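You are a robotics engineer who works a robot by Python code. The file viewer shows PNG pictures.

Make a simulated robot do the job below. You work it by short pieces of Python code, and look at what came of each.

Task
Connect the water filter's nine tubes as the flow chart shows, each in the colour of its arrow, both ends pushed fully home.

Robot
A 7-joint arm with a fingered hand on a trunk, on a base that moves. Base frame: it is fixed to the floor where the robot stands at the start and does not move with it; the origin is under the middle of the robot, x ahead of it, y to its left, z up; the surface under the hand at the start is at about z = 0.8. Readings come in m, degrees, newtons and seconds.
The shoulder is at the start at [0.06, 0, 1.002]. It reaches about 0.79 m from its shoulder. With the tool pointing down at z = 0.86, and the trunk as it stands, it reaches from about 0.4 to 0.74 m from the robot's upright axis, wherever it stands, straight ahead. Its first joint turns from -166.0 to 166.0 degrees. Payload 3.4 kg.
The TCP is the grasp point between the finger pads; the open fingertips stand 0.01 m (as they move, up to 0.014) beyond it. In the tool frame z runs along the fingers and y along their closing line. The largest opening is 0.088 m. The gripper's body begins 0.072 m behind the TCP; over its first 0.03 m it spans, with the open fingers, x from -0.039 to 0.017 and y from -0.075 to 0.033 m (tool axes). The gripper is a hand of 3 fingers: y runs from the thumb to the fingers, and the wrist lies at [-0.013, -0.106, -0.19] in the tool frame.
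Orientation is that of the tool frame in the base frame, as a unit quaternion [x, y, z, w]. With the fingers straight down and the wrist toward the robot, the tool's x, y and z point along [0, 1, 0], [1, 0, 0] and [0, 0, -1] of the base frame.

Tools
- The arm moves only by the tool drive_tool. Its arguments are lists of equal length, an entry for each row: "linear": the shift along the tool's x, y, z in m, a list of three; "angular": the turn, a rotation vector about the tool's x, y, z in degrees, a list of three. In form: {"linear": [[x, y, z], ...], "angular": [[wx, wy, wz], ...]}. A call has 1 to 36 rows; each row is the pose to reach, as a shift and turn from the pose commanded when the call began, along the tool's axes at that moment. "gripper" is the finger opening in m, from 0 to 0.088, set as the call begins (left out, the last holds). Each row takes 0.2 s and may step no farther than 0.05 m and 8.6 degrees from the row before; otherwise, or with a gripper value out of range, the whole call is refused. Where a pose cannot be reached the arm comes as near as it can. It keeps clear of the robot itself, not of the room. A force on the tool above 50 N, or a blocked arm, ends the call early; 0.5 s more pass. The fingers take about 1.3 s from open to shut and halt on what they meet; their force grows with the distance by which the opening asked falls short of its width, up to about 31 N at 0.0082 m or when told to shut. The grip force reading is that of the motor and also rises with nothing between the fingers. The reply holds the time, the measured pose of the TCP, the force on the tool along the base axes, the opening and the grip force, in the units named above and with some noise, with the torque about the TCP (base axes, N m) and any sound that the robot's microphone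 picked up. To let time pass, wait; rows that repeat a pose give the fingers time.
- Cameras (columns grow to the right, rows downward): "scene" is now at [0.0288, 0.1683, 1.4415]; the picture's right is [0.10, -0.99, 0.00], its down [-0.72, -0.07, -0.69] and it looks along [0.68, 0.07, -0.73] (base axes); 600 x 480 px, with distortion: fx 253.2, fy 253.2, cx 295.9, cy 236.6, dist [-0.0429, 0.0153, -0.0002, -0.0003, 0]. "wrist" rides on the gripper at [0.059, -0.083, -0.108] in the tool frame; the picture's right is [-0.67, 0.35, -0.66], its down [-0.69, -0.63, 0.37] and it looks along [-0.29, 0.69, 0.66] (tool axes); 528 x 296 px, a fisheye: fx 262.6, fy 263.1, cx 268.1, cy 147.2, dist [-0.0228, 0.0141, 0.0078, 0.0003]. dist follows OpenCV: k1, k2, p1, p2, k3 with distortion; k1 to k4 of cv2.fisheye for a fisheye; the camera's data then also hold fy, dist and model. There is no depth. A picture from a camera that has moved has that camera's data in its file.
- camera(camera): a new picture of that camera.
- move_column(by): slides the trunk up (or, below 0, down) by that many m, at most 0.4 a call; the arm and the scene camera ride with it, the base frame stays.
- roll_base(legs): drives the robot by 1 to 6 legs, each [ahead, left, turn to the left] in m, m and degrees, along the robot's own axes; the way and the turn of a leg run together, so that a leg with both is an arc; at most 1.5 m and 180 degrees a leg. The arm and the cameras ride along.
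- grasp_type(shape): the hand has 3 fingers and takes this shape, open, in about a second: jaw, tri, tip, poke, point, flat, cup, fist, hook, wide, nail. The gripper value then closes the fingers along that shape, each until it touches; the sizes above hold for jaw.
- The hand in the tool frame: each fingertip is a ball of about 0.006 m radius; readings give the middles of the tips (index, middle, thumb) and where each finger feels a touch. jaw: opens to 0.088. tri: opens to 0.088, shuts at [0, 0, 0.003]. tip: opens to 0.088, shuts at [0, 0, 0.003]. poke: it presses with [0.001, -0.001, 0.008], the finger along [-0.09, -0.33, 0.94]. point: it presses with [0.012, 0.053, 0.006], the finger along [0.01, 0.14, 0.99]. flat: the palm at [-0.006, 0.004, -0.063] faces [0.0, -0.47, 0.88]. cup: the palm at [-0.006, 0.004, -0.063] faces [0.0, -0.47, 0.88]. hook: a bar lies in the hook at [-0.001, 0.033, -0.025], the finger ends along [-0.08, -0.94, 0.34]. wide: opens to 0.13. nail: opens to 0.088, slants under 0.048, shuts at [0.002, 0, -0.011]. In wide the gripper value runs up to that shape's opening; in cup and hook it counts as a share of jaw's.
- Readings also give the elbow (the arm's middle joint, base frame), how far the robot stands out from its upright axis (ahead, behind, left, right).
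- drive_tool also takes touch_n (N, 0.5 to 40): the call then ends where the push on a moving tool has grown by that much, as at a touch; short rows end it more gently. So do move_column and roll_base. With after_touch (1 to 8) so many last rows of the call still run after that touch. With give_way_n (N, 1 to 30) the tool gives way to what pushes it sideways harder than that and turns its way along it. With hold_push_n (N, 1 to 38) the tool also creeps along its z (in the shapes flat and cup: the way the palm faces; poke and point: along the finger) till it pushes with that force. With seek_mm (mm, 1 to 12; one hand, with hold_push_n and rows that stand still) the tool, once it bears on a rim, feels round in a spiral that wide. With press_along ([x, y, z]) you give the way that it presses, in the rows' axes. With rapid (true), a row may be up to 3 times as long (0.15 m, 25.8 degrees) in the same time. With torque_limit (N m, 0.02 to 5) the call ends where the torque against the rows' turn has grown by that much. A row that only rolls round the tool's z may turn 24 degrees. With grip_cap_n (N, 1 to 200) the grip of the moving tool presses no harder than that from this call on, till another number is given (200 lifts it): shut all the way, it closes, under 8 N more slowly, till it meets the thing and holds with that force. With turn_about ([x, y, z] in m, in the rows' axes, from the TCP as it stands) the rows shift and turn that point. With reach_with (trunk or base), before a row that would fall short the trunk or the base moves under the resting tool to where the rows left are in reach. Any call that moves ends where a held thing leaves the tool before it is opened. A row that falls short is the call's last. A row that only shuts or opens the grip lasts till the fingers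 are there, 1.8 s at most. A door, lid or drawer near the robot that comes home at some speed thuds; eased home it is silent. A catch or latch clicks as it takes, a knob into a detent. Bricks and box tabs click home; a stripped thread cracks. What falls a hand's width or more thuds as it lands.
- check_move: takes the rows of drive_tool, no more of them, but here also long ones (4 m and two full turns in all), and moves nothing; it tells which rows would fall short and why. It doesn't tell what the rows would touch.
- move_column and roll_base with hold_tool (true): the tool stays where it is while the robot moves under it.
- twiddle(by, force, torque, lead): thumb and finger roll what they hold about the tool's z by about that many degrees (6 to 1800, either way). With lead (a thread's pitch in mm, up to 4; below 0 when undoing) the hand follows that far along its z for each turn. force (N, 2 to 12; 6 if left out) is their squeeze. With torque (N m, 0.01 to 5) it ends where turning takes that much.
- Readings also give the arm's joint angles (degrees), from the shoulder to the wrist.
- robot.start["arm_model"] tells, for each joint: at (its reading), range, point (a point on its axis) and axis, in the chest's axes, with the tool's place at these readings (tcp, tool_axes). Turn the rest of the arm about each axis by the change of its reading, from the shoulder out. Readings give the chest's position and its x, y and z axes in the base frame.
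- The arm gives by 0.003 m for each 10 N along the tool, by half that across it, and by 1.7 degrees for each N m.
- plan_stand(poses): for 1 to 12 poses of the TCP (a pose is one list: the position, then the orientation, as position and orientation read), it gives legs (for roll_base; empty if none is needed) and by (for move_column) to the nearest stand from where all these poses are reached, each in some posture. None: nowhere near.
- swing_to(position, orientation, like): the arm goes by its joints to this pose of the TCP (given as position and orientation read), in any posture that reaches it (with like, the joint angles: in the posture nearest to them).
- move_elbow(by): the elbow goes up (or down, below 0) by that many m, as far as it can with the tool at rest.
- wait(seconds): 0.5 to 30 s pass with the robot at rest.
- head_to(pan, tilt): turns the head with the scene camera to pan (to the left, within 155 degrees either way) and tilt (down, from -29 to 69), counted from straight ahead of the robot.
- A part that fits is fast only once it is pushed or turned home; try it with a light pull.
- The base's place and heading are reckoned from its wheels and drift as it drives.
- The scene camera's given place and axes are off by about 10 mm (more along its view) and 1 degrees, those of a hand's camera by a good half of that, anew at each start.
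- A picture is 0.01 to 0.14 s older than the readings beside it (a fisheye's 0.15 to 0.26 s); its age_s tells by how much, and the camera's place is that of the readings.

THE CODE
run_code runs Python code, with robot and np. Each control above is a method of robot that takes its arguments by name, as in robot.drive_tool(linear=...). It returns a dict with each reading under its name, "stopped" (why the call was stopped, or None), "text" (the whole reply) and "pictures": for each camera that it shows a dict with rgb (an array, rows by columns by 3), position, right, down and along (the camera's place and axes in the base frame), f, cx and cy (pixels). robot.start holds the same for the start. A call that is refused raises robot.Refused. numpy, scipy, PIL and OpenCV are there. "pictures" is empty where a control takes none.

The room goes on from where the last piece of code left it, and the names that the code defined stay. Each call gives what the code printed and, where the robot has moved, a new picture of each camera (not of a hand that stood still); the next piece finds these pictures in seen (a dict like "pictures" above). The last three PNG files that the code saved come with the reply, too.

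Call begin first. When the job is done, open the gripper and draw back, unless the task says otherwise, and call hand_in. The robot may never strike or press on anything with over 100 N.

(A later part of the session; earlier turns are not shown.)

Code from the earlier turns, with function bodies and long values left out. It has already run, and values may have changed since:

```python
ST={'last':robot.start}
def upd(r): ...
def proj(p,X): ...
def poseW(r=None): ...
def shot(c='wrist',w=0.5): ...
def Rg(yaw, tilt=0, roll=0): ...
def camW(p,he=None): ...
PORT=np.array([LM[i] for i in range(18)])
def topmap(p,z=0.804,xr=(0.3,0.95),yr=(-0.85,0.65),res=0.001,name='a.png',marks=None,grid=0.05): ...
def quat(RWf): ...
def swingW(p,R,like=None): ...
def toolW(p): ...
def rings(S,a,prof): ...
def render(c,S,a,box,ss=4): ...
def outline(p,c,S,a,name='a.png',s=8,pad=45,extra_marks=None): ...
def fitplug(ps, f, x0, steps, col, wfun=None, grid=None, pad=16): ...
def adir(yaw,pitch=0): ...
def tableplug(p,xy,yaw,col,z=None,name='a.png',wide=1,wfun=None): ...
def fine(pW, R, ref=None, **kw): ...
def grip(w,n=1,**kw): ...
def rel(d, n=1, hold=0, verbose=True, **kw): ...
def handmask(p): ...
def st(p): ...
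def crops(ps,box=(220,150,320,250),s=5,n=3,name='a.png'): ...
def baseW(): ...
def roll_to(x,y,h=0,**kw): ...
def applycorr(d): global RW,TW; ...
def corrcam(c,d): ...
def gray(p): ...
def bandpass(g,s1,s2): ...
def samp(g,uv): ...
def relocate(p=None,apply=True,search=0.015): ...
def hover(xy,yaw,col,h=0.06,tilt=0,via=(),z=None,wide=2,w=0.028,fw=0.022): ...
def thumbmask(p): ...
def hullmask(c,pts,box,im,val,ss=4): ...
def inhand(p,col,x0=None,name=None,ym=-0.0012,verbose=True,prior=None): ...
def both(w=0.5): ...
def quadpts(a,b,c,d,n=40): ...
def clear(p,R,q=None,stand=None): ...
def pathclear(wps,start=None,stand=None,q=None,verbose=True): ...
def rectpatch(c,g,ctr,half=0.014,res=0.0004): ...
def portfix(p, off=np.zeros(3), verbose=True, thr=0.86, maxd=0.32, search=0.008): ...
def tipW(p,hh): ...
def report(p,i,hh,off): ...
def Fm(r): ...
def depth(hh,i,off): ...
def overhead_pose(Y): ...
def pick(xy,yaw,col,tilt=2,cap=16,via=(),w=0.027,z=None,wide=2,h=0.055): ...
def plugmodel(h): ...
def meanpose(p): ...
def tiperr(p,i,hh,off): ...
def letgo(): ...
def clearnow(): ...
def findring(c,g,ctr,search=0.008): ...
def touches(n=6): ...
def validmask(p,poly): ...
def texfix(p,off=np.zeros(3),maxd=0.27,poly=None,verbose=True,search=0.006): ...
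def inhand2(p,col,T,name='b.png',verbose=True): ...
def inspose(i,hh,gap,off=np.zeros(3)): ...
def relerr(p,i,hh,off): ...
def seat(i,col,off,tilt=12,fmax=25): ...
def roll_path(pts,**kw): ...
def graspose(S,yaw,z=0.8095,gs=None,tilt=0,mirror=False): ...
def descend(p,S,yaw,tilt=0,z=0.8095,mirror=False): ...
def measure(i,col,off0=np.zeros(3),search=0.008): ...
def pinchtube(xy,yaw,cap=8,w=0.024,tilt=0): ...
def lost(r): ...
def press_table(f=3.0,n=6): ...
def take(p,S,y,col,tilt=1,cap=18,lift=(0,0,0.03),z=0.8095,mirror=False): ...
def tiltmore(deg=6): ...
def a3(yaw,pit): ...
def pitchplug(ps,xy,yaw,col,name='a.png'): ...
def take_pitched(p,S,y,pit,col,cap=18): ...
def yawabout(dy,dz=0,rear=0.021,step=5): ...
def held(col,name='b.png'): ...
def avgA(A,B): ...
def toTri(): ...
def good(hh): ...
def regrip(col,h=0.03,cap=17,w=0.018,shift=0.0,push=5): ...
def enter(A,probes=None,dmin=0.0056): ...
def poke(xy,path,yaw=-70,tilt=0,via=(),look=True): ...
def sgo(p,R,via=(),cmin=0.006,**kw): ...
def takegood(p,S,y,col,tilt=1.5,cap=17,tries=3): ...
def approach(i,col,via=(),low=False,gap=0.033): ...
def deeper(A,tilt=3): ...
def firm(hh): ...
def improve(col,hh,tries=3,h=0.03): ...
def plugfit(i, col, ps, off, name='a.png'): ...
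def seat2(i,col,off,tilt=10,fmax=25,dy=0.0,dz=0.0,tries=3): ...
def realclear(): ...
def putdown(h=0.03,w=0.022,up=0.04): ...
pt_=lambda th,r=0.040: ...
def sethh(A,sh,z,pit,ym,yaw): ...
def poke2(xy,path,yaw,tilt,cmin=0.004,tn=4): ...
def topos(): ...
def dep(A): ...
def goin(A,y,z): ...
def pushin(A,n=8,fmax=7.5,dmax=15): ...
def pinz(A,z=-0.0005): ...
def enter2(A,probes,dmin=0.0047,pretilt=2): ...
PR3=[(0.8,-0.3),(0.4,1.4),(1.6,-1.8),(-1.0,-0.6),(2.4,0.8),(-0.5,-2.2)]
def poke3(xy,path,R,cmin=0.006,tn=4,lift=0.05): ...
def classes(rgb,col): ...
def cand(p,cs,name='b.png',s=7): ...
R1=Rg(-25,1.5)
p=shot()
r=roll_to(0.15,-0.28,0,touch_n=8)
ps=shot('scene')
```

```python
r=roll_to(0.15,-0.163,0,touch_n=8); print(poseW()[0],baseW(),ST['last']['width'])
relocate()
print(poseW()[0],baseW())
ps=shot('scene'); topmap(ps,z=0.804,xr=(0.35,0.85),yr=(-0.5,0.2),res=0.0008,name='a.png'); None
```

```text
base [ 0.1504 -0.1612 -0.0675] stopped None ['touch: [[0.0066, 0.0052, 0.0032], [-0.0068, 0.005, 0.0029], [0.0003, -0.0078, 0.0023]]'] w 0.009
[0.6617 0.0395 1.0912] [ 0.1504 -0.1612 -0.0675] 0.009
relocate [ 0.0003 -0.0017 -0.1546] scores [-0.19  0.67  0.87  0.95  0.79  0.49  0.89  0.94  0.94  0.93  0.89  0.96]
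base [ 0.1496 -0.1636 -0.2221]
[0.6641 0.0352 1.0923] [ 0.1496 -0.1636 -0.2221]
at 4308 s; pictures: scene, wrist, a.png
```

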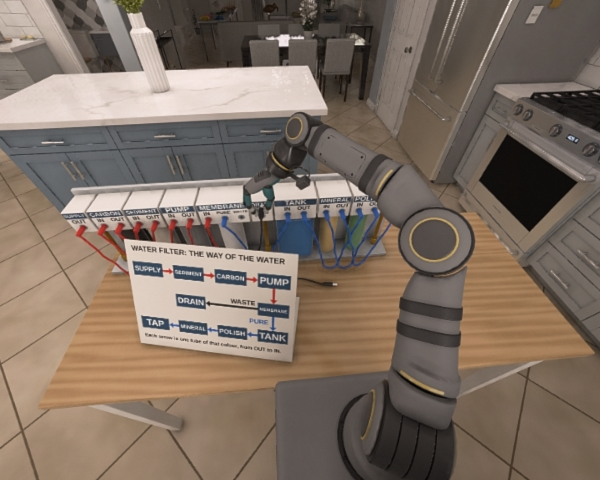

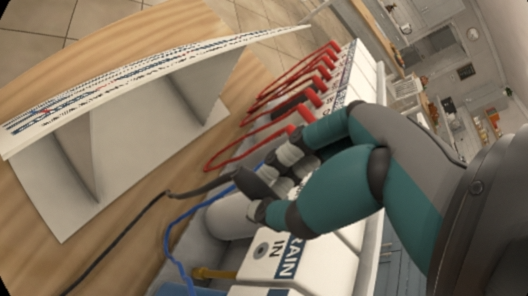

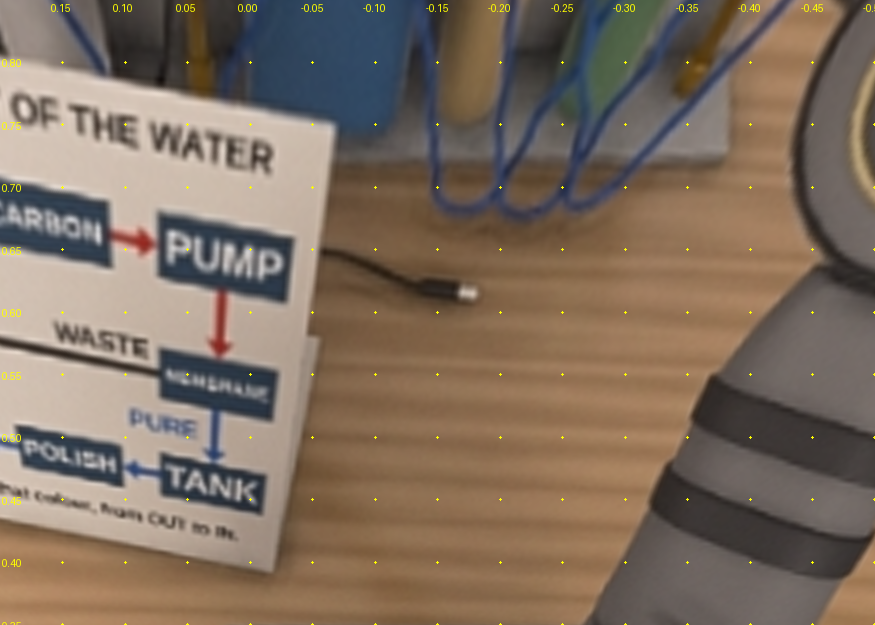

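```python
A=approach(10,'k',low=True)
print(A['off'],ST['last']['width'],ST['last']['joint angles'])
cand(A['p'],[(-12.3,3,1,-1,2),(-12.5,3,0.5,-1.3,0)],name='c.png')
```

```text
clear {'chart': (np.float64(0.07), 'camera', [0.66, 0.04, 1.03]), 'filter': (np.float64(0.043), 'palm', [0.66, 0.04, 1.03]), 'table': (np.float64(0.232), 'thumb', [0.66, 0.04, 1.03])} ik err 0.000 margin 46 [ 28.  51.  69.  76. -15.  63. -62.]
  texfix mm [ 2.1 -1.4  0.1] n 2492 rms 0.27
  ring mm [ 2.1 -1.1  0.2] 0.97
  in hand: shoulder -12.7 z 2.8 pitch -0.7 kink -101 | touch y -1.0 z 2.8 yaw 0.0 pitch -3.9 tip [-28.7  -1.    2. ] loss 575
[ 0.0021 -0.0011  0.0002] 0.0084 [28.9, 50.3, 69.3, 76.7, -14.0, 62.6, -62.8]
at 4311 s; pictures: scene, wrist, b.png, a.png, c.png
```

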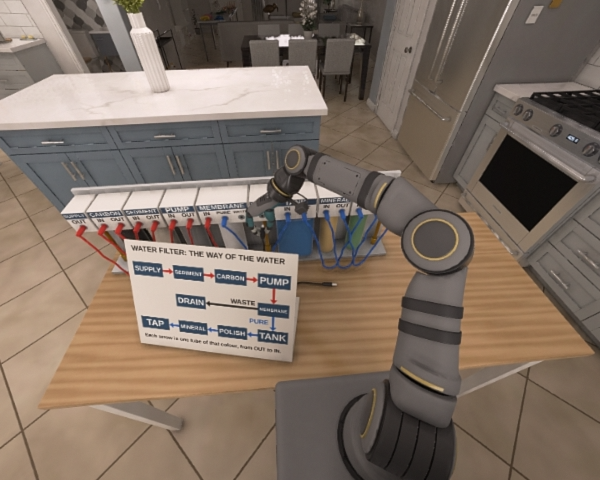

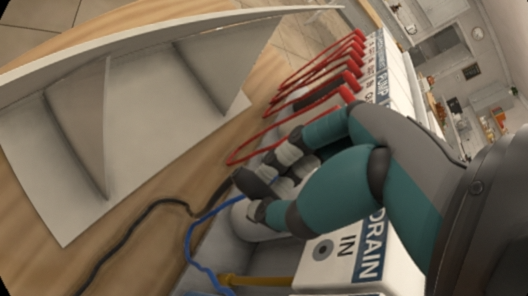

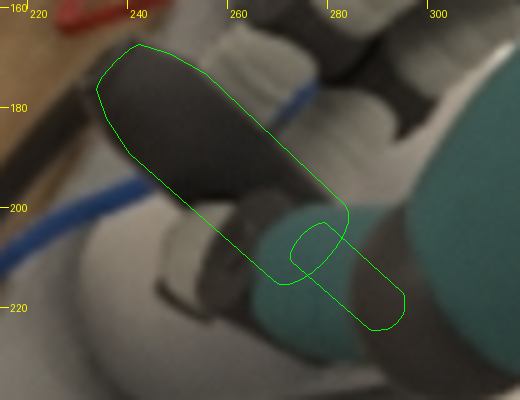

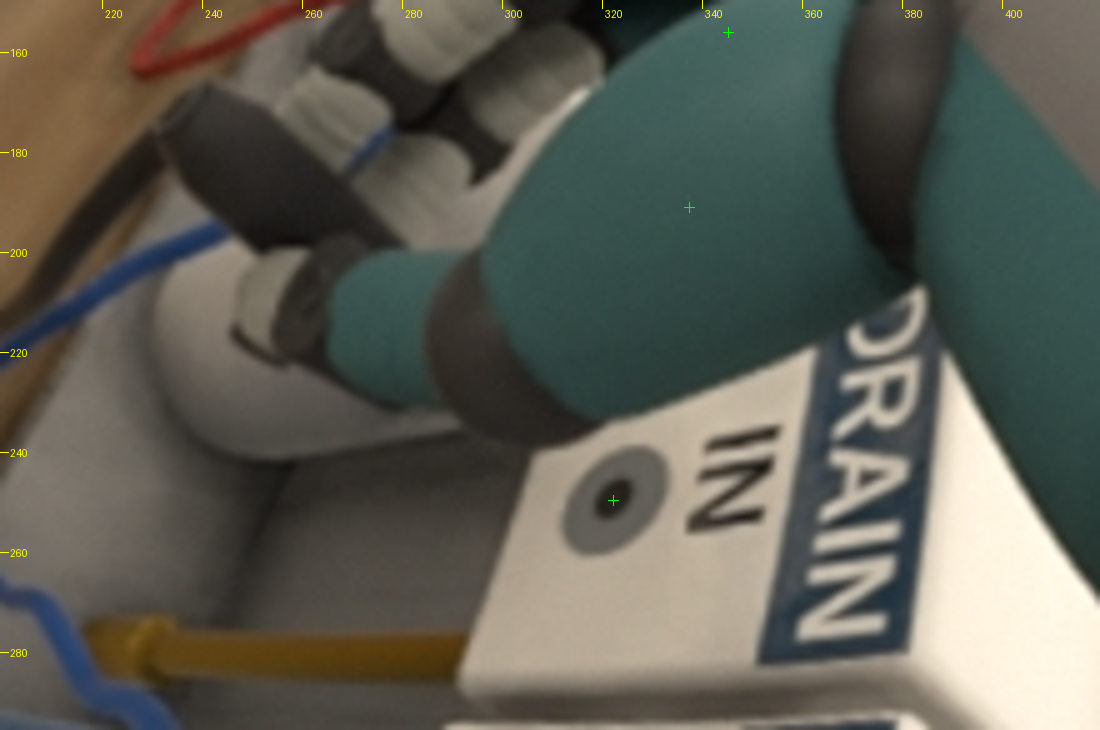

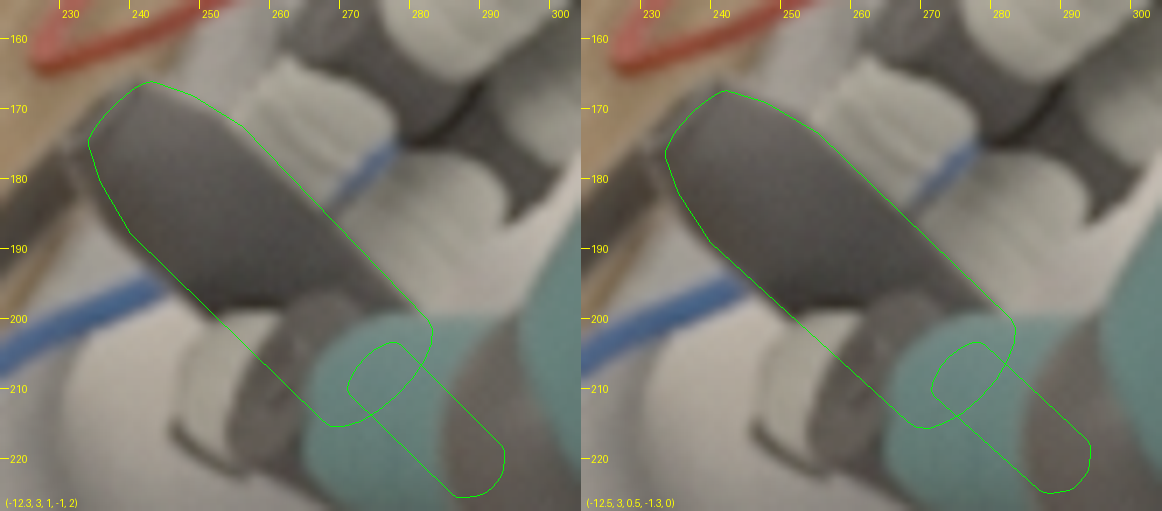

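```python
sethh(A,-12.0,3.2,1,-1.2,0.5)
print(PR3)
ok=enter2(A,PR3); print(ok)
```

```text
[-27.9947  -1.4443   3.6886]
[(0.8, -0.3), (0.4, 1.4), (1.6, -1.8), (-1.0, -0.6), (2.4, 0.8), (-0.5, -2.2)]
  probe (0.8, -0.3) [ 3.6  0.5 -0.4] [-0.6 -0.   0. ] 0.0087
  probe (0.4, 1.4) [3.3 1.  0.7] [-1.1  0.1  0. ] 0.0085
  probe (1.6, -1.8) [ 5.4  0.9 -1.1] [-0.8  0.9 -0.2] 0.0073
  tilted F [-1.5  0.9  0.1] w 0.0069 [ 4.9  2.8 -2.8]
   [ 5.   2.6 -3. ] [-2.   1.2 -0.4] 0.0069
   [ 6.8  4.1 -0.3] [-3.1  0.7 -0.4] 0.0068
   [ 8.5  4.  -0.4] [-4.6 -0.6 -0. ] 0.007
   [11.   2.8 -0.3] [-3.1  0.3 -0.5] 0.007
   [11.1  2.8 -0.2] [-3.2 -0.1 -0. ] 0.0072
   [11.1  2.3 -2.1] [-4.6  0.5 -0.1] 0.0073
   [12.8  2.9 -0.3] [-4.9  0.6 -0.6] 0.0071
   [12.8  3.1 -0.8] [-8.4 -0.6 -0.4] 0.007
  final [13.1  3.3 -1.3]
True
at 4346 s; pictures: scene, wrist, b.png, c.png
```

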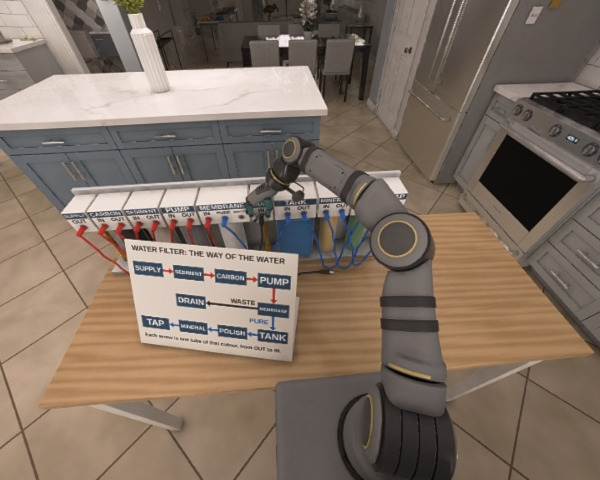

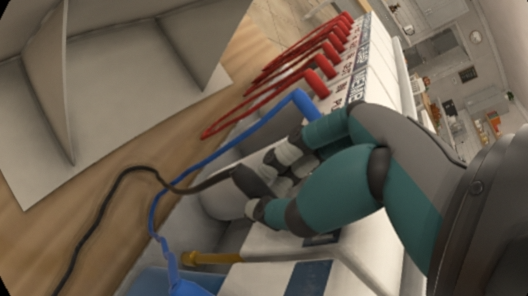

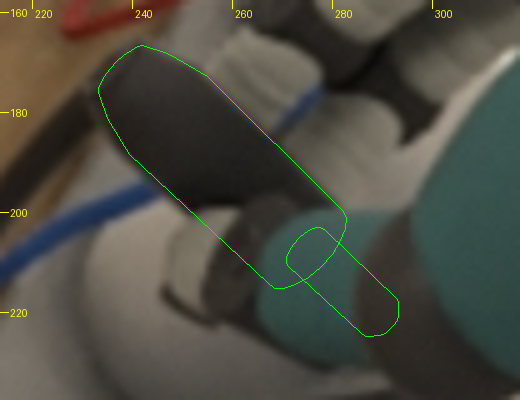

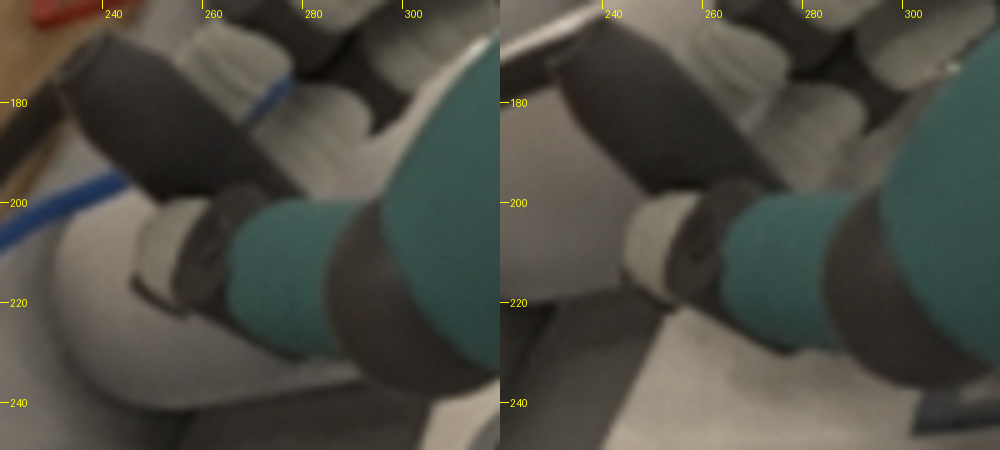

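```python
letgo()
p=shot(); c=camW(p); u=proj(c,PORT[10]+A['off'])[0]
outline(p,c,PORT[10]+A['off']-[0.006,0,0],np.array([1.,0,0]),name='a.png',s=8,pad=40); None
```

```text
at 4351 s; pictures: scene, wrist, a.png
```

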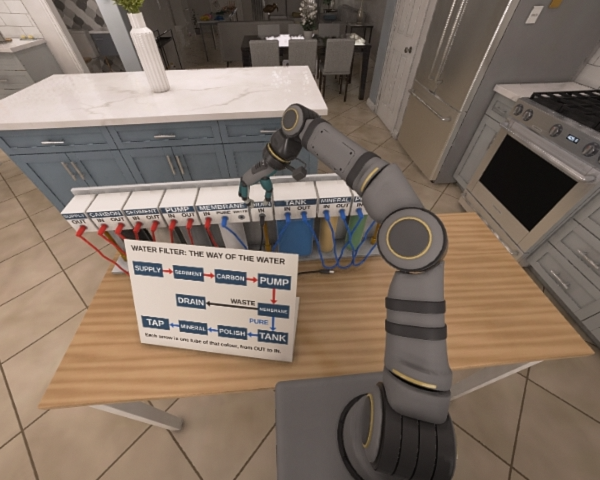

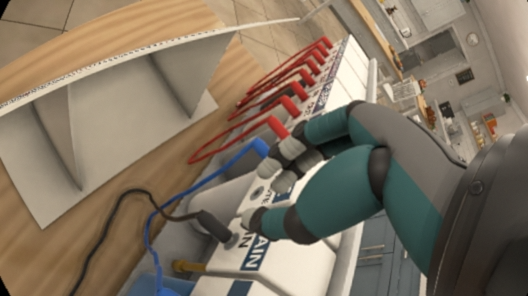

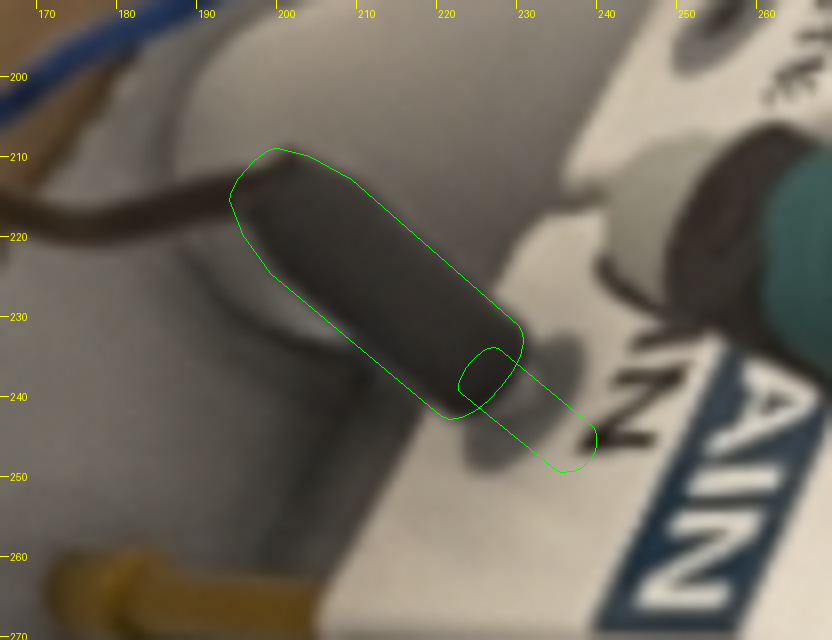

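```python
res=seat2(10,'k',A['off'],dy=0,dz=0.0003,fmax=25); print(res)
```

```text
tips [[1.3, 3.7, 4.0], [0.4, -4.4, 1.9]]
  texfix mm [-0.5 -1.6  1.1] n 1801 rms 0.24
  to axis [ -0.8   0.2 -17.6]
  contact at [-45.9   0.4   3.3] touch
0.6:3/-0/0  1.3:5/-1/0  1.4:3/-1/1  4.1:7/-1/-0  4.3:8/-1/-0  4.1:11/-2/1  4.4:12/-1/0  4.6:14/-2/0  6.0:15/-1/0  9.4:11/-1/-0 ['heard: snap'] 9.5:11/-1/0  9.7:13/-1/-0  9.8:15/-1/0  10.5:17/-1/1  10.8:20/-1/-0  10.3:22/-2/-0  10.4:25/-2/1  10.5:25/-2/1  10.4:28/-2/-1  
  F [-28.1  -1.9  -0.7] SNAP
True
at 4384 s; pictures: scene, wrist, c.png
```

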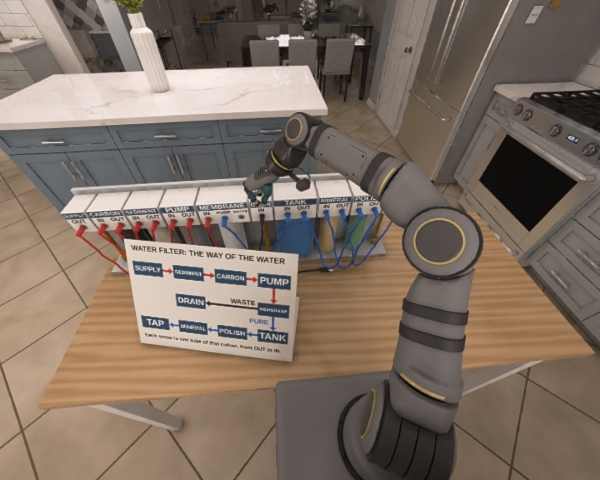

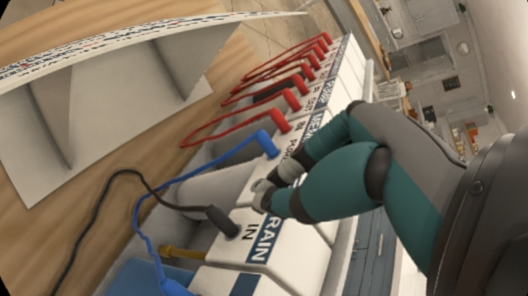

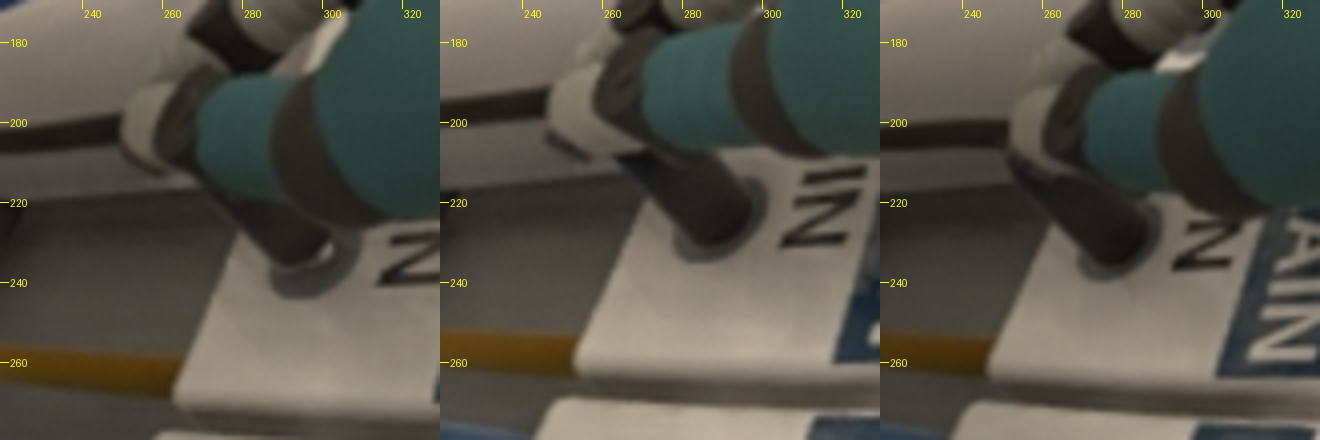

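```python
toTri()
sgo(np.array([0.645,0.03,1.11]),Rg(0,1.5),verbose=False,hold=1)
print(poseW()[0],ST['last']['joint angles'])
r=roll_to(0.15,-0.38,0,touch_n=8); relocate(); print(poseW()[0],baseW())
sgo(np.array([0.59,-0.21,1.08]),Rg(-40,0),verbose=False,hold=1)
pw=shot(); topmap(pw,z=0.805,xr=(0.5,0.8),yr=(-0.3,0.2),res=0.0005,name='a.png')
ps=shot('scene'); topmap(ps,z=0.805,xr=(0.5,0.8),yr=(-0.3,0.2),res=0.0005,name='b.png'); None
```

```text
[0.6457 0.03   1.1115] [29.7, 41.5, 70.7, 70.4, -7.4, 71.9, -61.9]
base [ 0.1533 -0.378  -0.0784] stopped None [] w 0.0227
relocate [-0.0013  0.0017 -0.0615] scores [0.91 0.88 0.52 0.93 0.96 0.93 0.89 0.93 0.91 0.93 0.9  0.  ]
base [ 0.1516 -0.3761 -0.1399]
[ 0.6478 -0.1802  1.1114] [ 0.1516 -0.3761 -0.1399]
at 4397 s; pictures: scene, wrist, a.png, b.png
```

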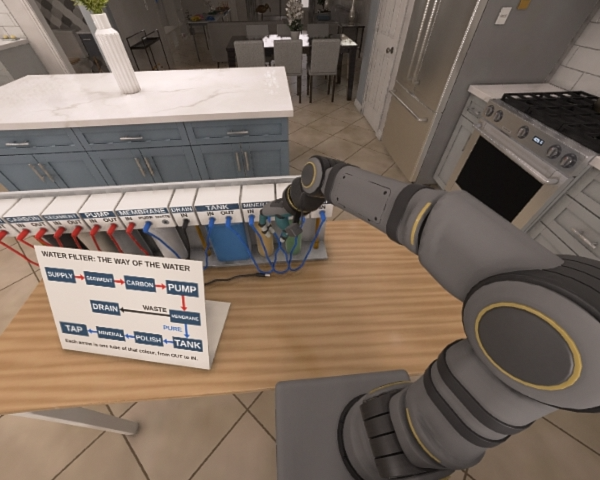

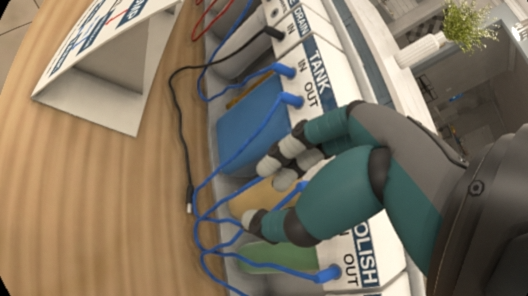

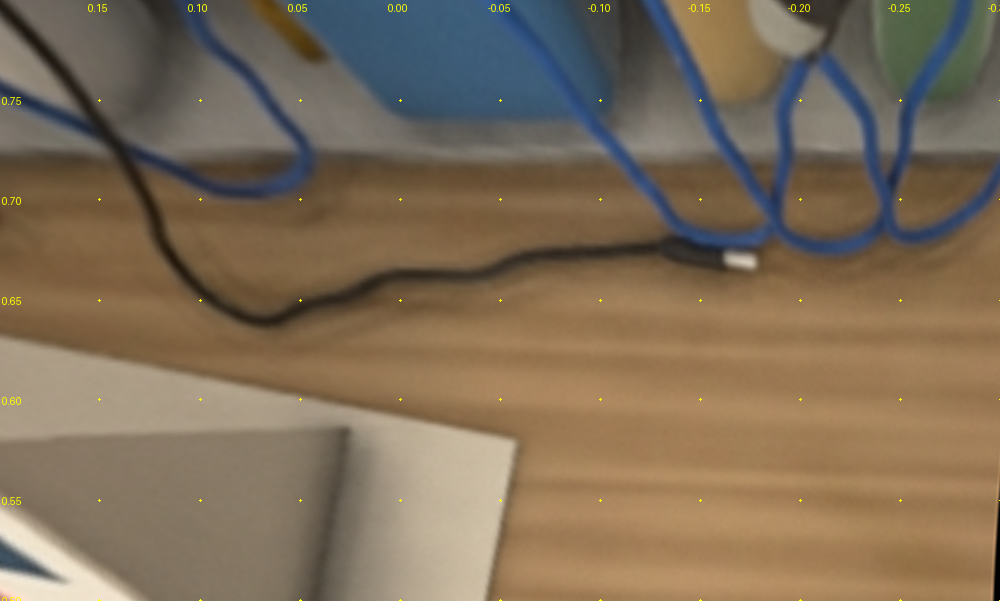

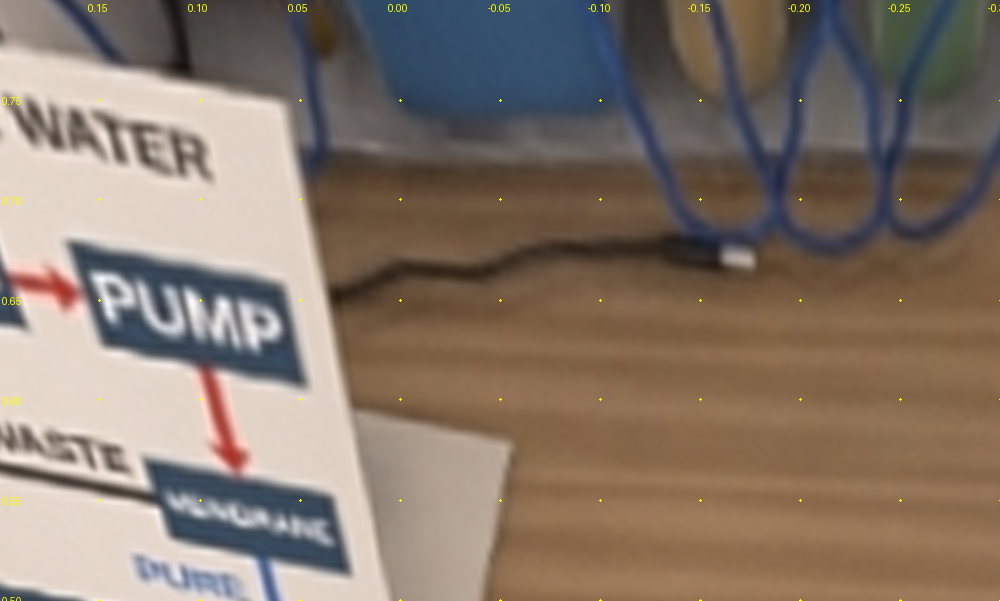

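```python
ft=np.array([0.002,0.002,0.0023])
for yaw in (-75,-60,-45,-30):
  for tilt,roll in ((0,0),(0,7),(8,5),(15,5)):
    R=Rg(yaw,tilt,roll)
    P=[(0.688,-0.055,0.86),(0.688,-0.055,0.806),(0.64,-0.07,0.806),(0.60,-0.085,0.806),(0.6,-0.09,0.86)]
    w,me,q=pathclear([(np.array(x)-R@ft,R) for x in P[1:]],start=(np.array(P[0]),R),verbose=False)
    print(yaw,tilt,roll,{k:(float(v[0]),v[1]) for k,v in w.items()},round(me,4),q.round(0))
```

```text
-75 0 0 {'chart': (-0.008, 'camera'), 'filter': (-0.009, 'finger'), 'table': (0.014, 'thumb')} 0.0001 [-61.  33. -24. 112. -48.   6.  76.]
-75 0 7 {'chart': (-0.003, 'camera'), 'filter': (-0.005, 'finger'), 'table': (0.01, 'thumb')} 0.0 [-83.  41. -46. 117. -19.  -5.  59.]
-75 8 5 {'chart': (-0.019, 'camera'), 'filter': (-0.004, 'finger'), 'table': (0.011, 'thumb')} 0.0001 [ 83. -56. 118. 112.  73.  13. -24.]
-75 15 5 {'chart': (-0.024, 'forearm'), 'filter': (-0.004, 'finger'), 'table': (0.011, 'thumb')} 0.0 [ 78. -65. 112. 109.  61.  19.  -8.]
-60 0 0 {'chart': (0.02, 'camera'), 'filter': (-0.008, 'finger'), 'table': (0.014, 'thumb')} 0.0001 [-45.  31.  -9. 113. -28.   0.  36.]
-60 0 7 {'chart': (0.028, 'camera'), 'filter': (-0.003, 'finger'), 'table': (0.01, 'thumb')} 0.0 [-53.  31. -18. 118.  -6. -12.  18.]
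-60 8 5 {'chart': (0.013, 'camera'), 'filter': (-0.002, 'finger'), 'table': (0.011, 'thumb')} 0.0 [-76.  37. -39. 116. -25.  -6.  44.]
-60 15 5 {'chart': (0.003, 'camera'), 'filter': (-0.001, 'finger'), 'table': (0.011, 'thumb')} 0.0001 [-88.  45. -51. 114. -60.  -4.  85.]
-45 0 0 {'chart': (0.048, 'camera'), 'filter': (-0.004, 'finger'), 'table': (0.014, 'thumb')} 0.0 [-14.  33.  20. 111. -22.   2.   5.]
-45 0 7 {'chart': (0.059, 'camera'), 'filter': (-0.0, 'finger'), 'table': (0.01, 'thumb')} 0.0 [-12.  32.  21. 117. -13. -10.  -5.]
-45 8 5 {'chart': (0.046, 'camera'), 'filter': (0.002, 'finger'), 'table': (0.011, 'thumb')} 0.0 [-43.  30.  -8. 117. -17. -10.   8.]
-45 15 5 {'chart': (0.038, 'camera'), 'filter': (0.004, 'finger'), 'table': (0.011, 'thumb')} 0.0 [-68.  34. -32. 117. -18. -11.  17.]
-30 0 0 {'chart': (0.075, 'camera'), 'filter': (-0.0, 'palm'), 'table': (0.014, 'thumb')} 0.0 [  6.  41.  41. 108. -18.   9. -23.]
-30 0 7 {'chart': (0.088, 'camera'), 'filter': (0.005, 'finger'), 'table': (0.01, 'thumb')} 0.0 [ 13.  44.  46. 112. -14.   0. -32.]
-30 8 5 {'chart': (0.077, 'camera'), 'filter': (0.008, 'finger'), 'table': (0.011, 'thumb')} 0.0 [ -4.  35.  30. 115. -19.  -5. -20.]
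-30 15 5 {'chart': (0.067, 'flange'), 'filter': (0.01, 'tip'), 'table': (0.011, 'thumb')} 0.0001 [-26.  30.   9. 117. -18. -11. -14.]
at 4397 s; pictures: none, as the robot has not moved
```

```python
upd(robot.grasp_type(shape='poke'))
R=Rg(-42,3,5)
sgo(np.array([0.59,-0.16,0.875]),R,via=[(np.array([0.58,-0.21,0.95]),R)],verbose=False,hold=1,step=0.02); print(ST['last']['joint angles'])
sgo(np.array([0.65,-0.075,0.86]),R,verbose=False,hold=1,step=0.015); print(ST['last']['joint angles'])
pw=shot(); topmap(pw,z=0.803,xr=(0.56,0.76),yr=(-0.2,0.1),res=0.0003,name='a.png',grid=0.02); None
```

```text
[21.0, 29.6, 46.9, 126.8, 11.5, -6.3, -46.5]
[-12.5, 41.3, 21.2, 100.7, 19.7, -0.2, -44.7]
at 4406 s; pictures: scene, wrist, a.png
```

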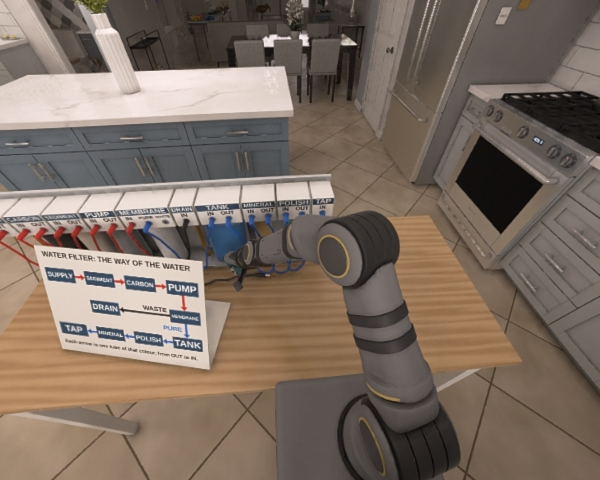

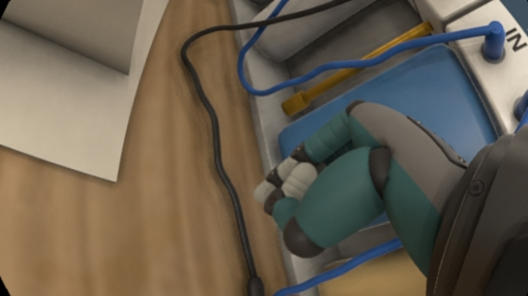

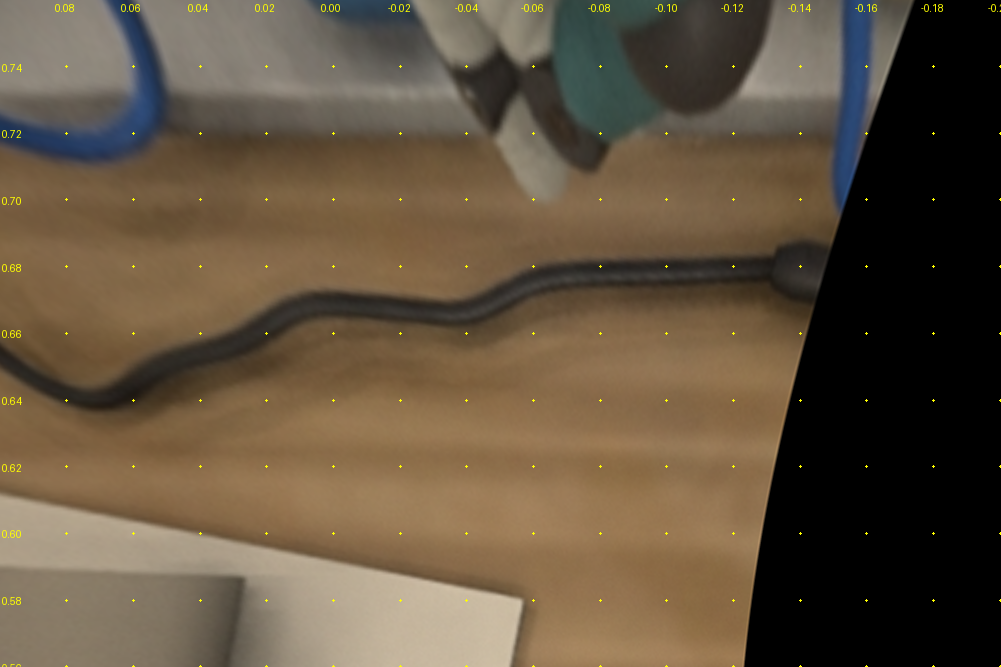

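```python
pa=poke3((0.686,-0.046),[(0.655,-0.05),(0.63,-0.058),(0.605,-0.07)],R,cmin=-0.002,lift=0)
ps=shot('scene'); topmap(ps,z=0.805,xr=(0.5,0.8),yr=(-0.3,0.1),res=0.0005,name='c.png'); print(ST['last']['joint angles'])
```

```text
clear {'chart': (np.float64(0.049), 'camera', [0.6, -0.07, 0.81]), 'filter': (np.float64(0.003), 'finger', [0.69, -0.05, 0.83]), 'table': (np.float64(0.009), 'thumb', [0.69, -0.05, 0.81])} ik err 0.000 margin 37 [-11.  45.  26. 110.  18. -13. -45.]
t=4410.0 W=[ 0.6869 -0.0475  0.8092] F=[-1.1 -0.2 -0.2] w=0.0000 ff=0.0 ['touch: [[0.0043, 0.005, 0.0093], -, -]', "stopped in row 6: the force on the tool changed by as much as was asked; the commanded pose now lies on the row's line, as far along as the tool got"]
[ 0.6551 -0.0508  0.8102]
[ 0.6298 -0.0589  0.8111]
[ 0.6054 -0.0712  0.8099]
[-12.7, 44.7, 24.3, 109.3, 16.1, -12.5, -41.9]
at 4420 s; pictures: scene, wrist, b.png, a.png, c.png
```

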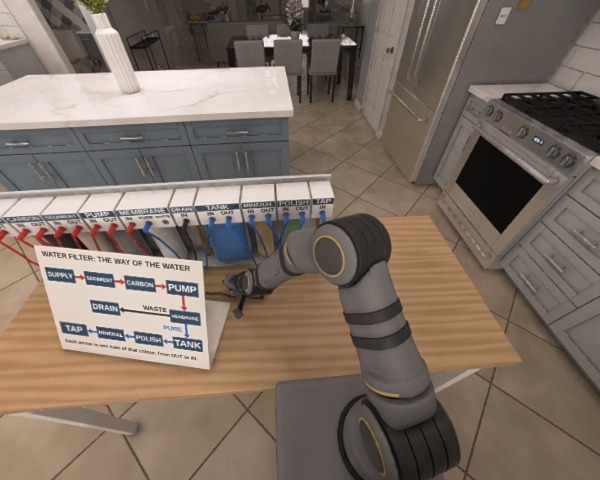

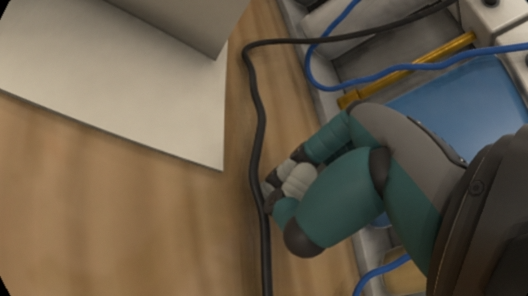

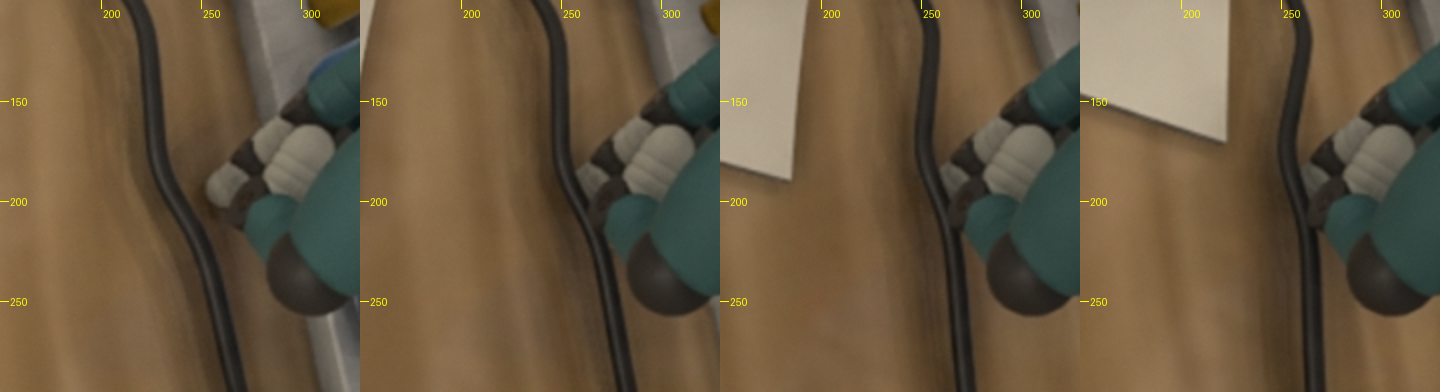

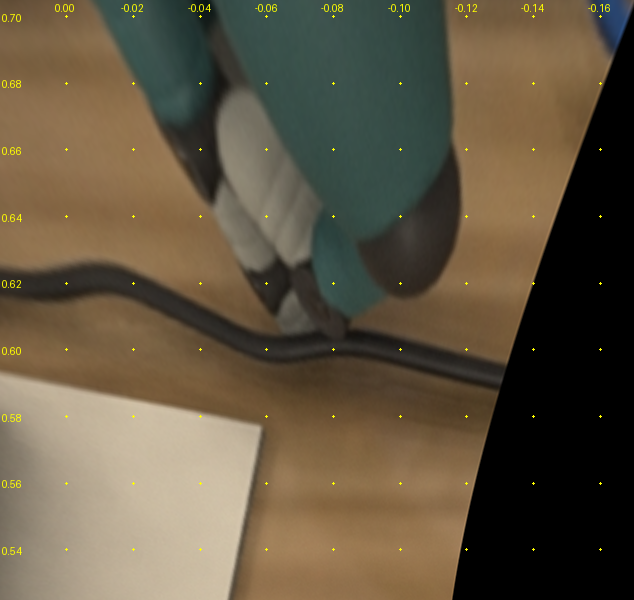

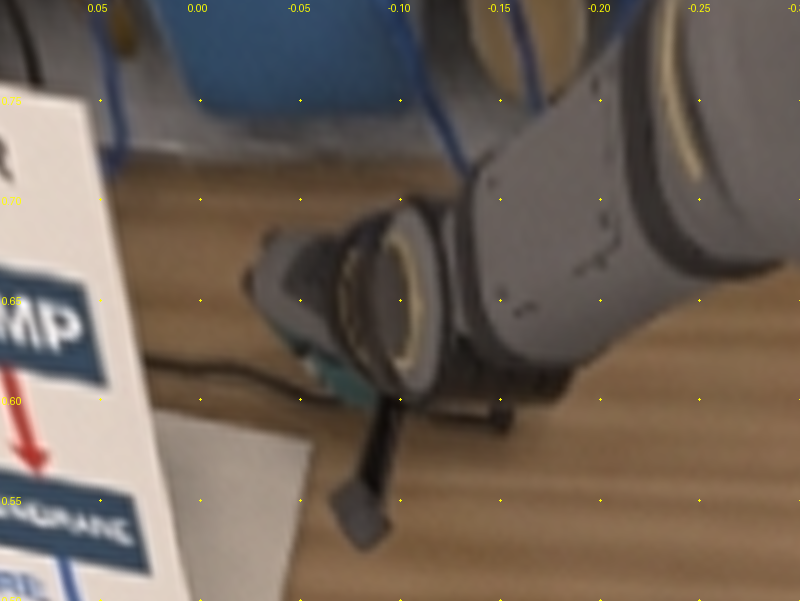

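```python
rel([0.008,0,0],2,verbose=False); rel([0.004,0,0.05],4,verbose=False)
sgo(np.array([0.60,-0.19,0.89]),Rg(-30,0),verbose=False,hold=1,step=0.015); print(ST['last']['joint angles'])
pw=shot(); topmap(pw,z=0.805,xr=(0.52,0.72),yr=(-0.24,0.04),res=0.0003,name='a.png',grid=0.02); None
```

```text
[30.3, 34.3, 51.0, 117.1, 6.3, 14.4, -56.4]
at 4425 s; pictures: scene, wrist, a.png
```

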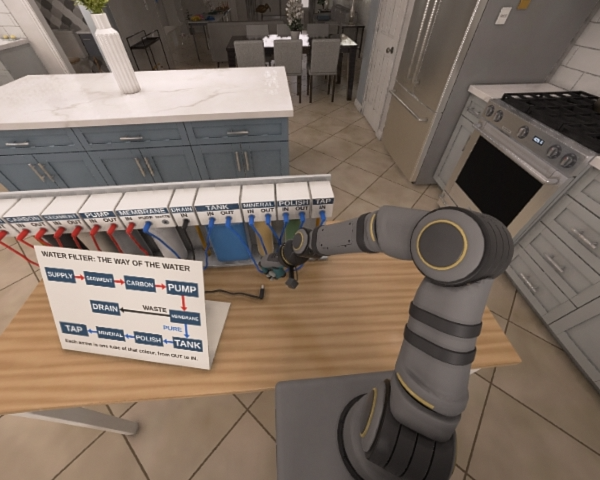

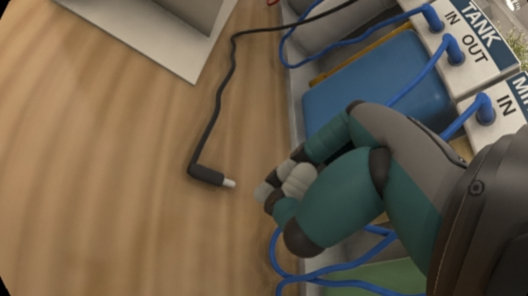

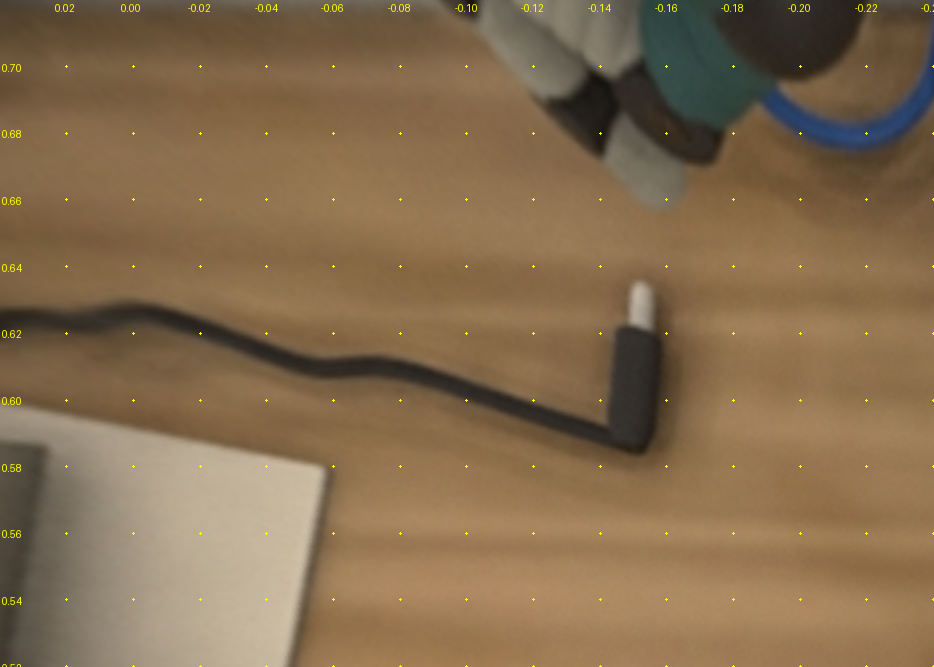

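```python
pa=poke3((0.621,-0.126),[(0.620,-0.138),(0.619,-0.148)],Rg(-30,0,0))
```

```text
clear {'chart': (np.float64(0.112), 'camera', [0.62, -0.13, 0.86]), 'filter': (np.float64(0.067), 'palm', [0.62, -0.13, 0.81]), 'table': (np.float64(0.012), 'thumb', [0.62, -0.13, 0.81])} ik err 0.000 margin 33 [ 14.  50.  39. 107.   1.   5. -54.]
t=4430.4 W=[ 0.6211 -0.1276  0.8096] F=[ 0.3 -0.   0.1] w=0.0000 ff=0.0 ["stopped in row 6: the force on the tool changed by as much as was asked; the commanded pose now lies on the row's line, as far along as the tool got"]
[ 0.6214 -0.1392  0.8088]
[ 0.6197 -0.151   0.8088]
at 4436 s; pictures: scene, wrist, b.png, a.png
```

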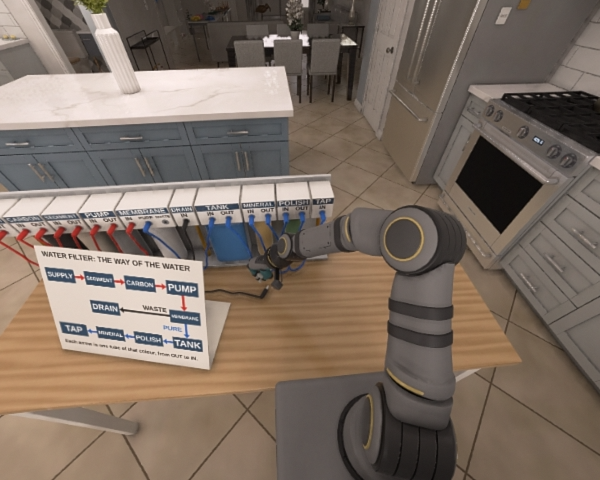

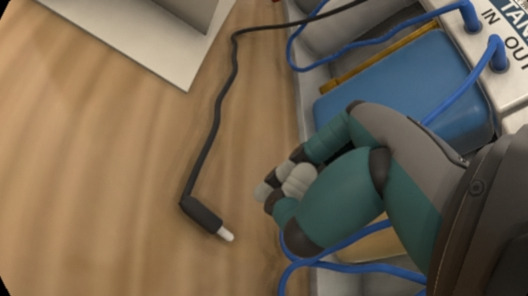

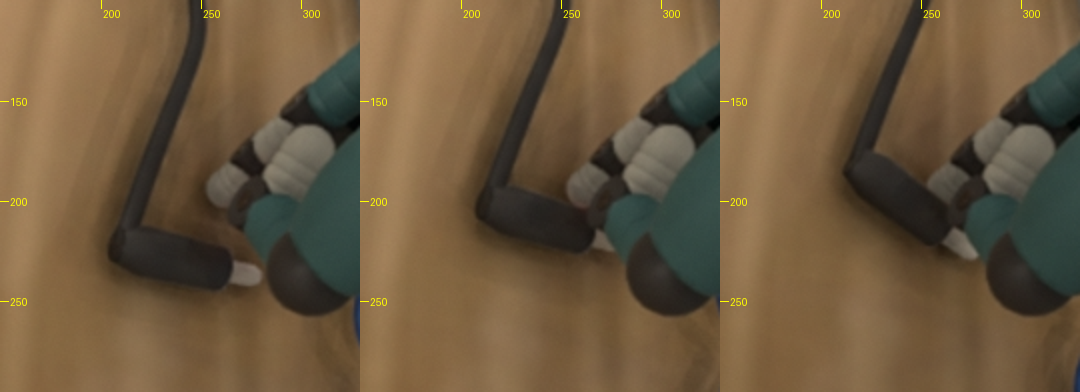

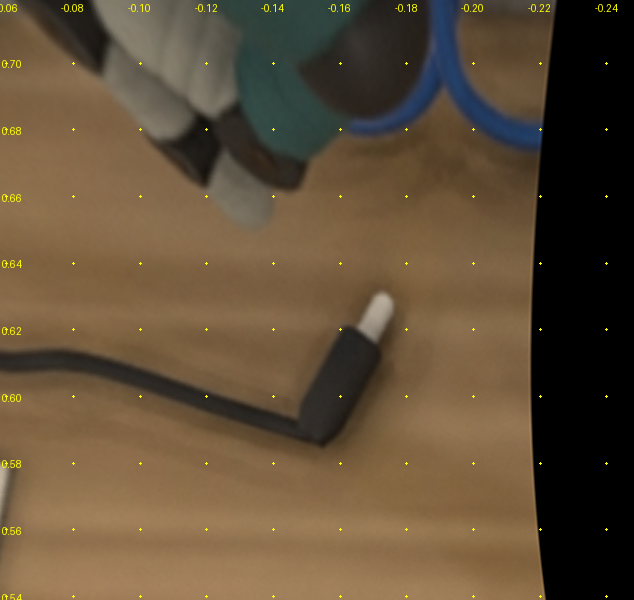

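```python
rel([-0.02,-0.01,0],2,verbose=False)
toTri()
p,S,y=hover((0.6165,-0.167),-27,'k',h=0.045,tilt=1.5,w=0.023,fw=0.015)
print(ST['last']['joint angles'])
```

```text
t=4441.6 p=[0.6372 0.0876 0.8543] F=[0.6, -0.6, -0.1] w=0.0215 ff=0.1 q=[21.4, 42.9, 44.6, 110.2, -0.5, 11.6, -54.6] stopped=None err mm [ 2.1 -0.1 -0.2] deg 0.7 ["joints allow a turn about the tool's z of: [50.0, -160.0]"]
plug [ 0.6165 -0.1652  0.8063] yaw -28.3 loss 181.1
[21.3, 42.9, 44.6, 110.3, -0.5, 11.4, -54.6]
at 4442 s; pictures: scene, wrist, a.png
```

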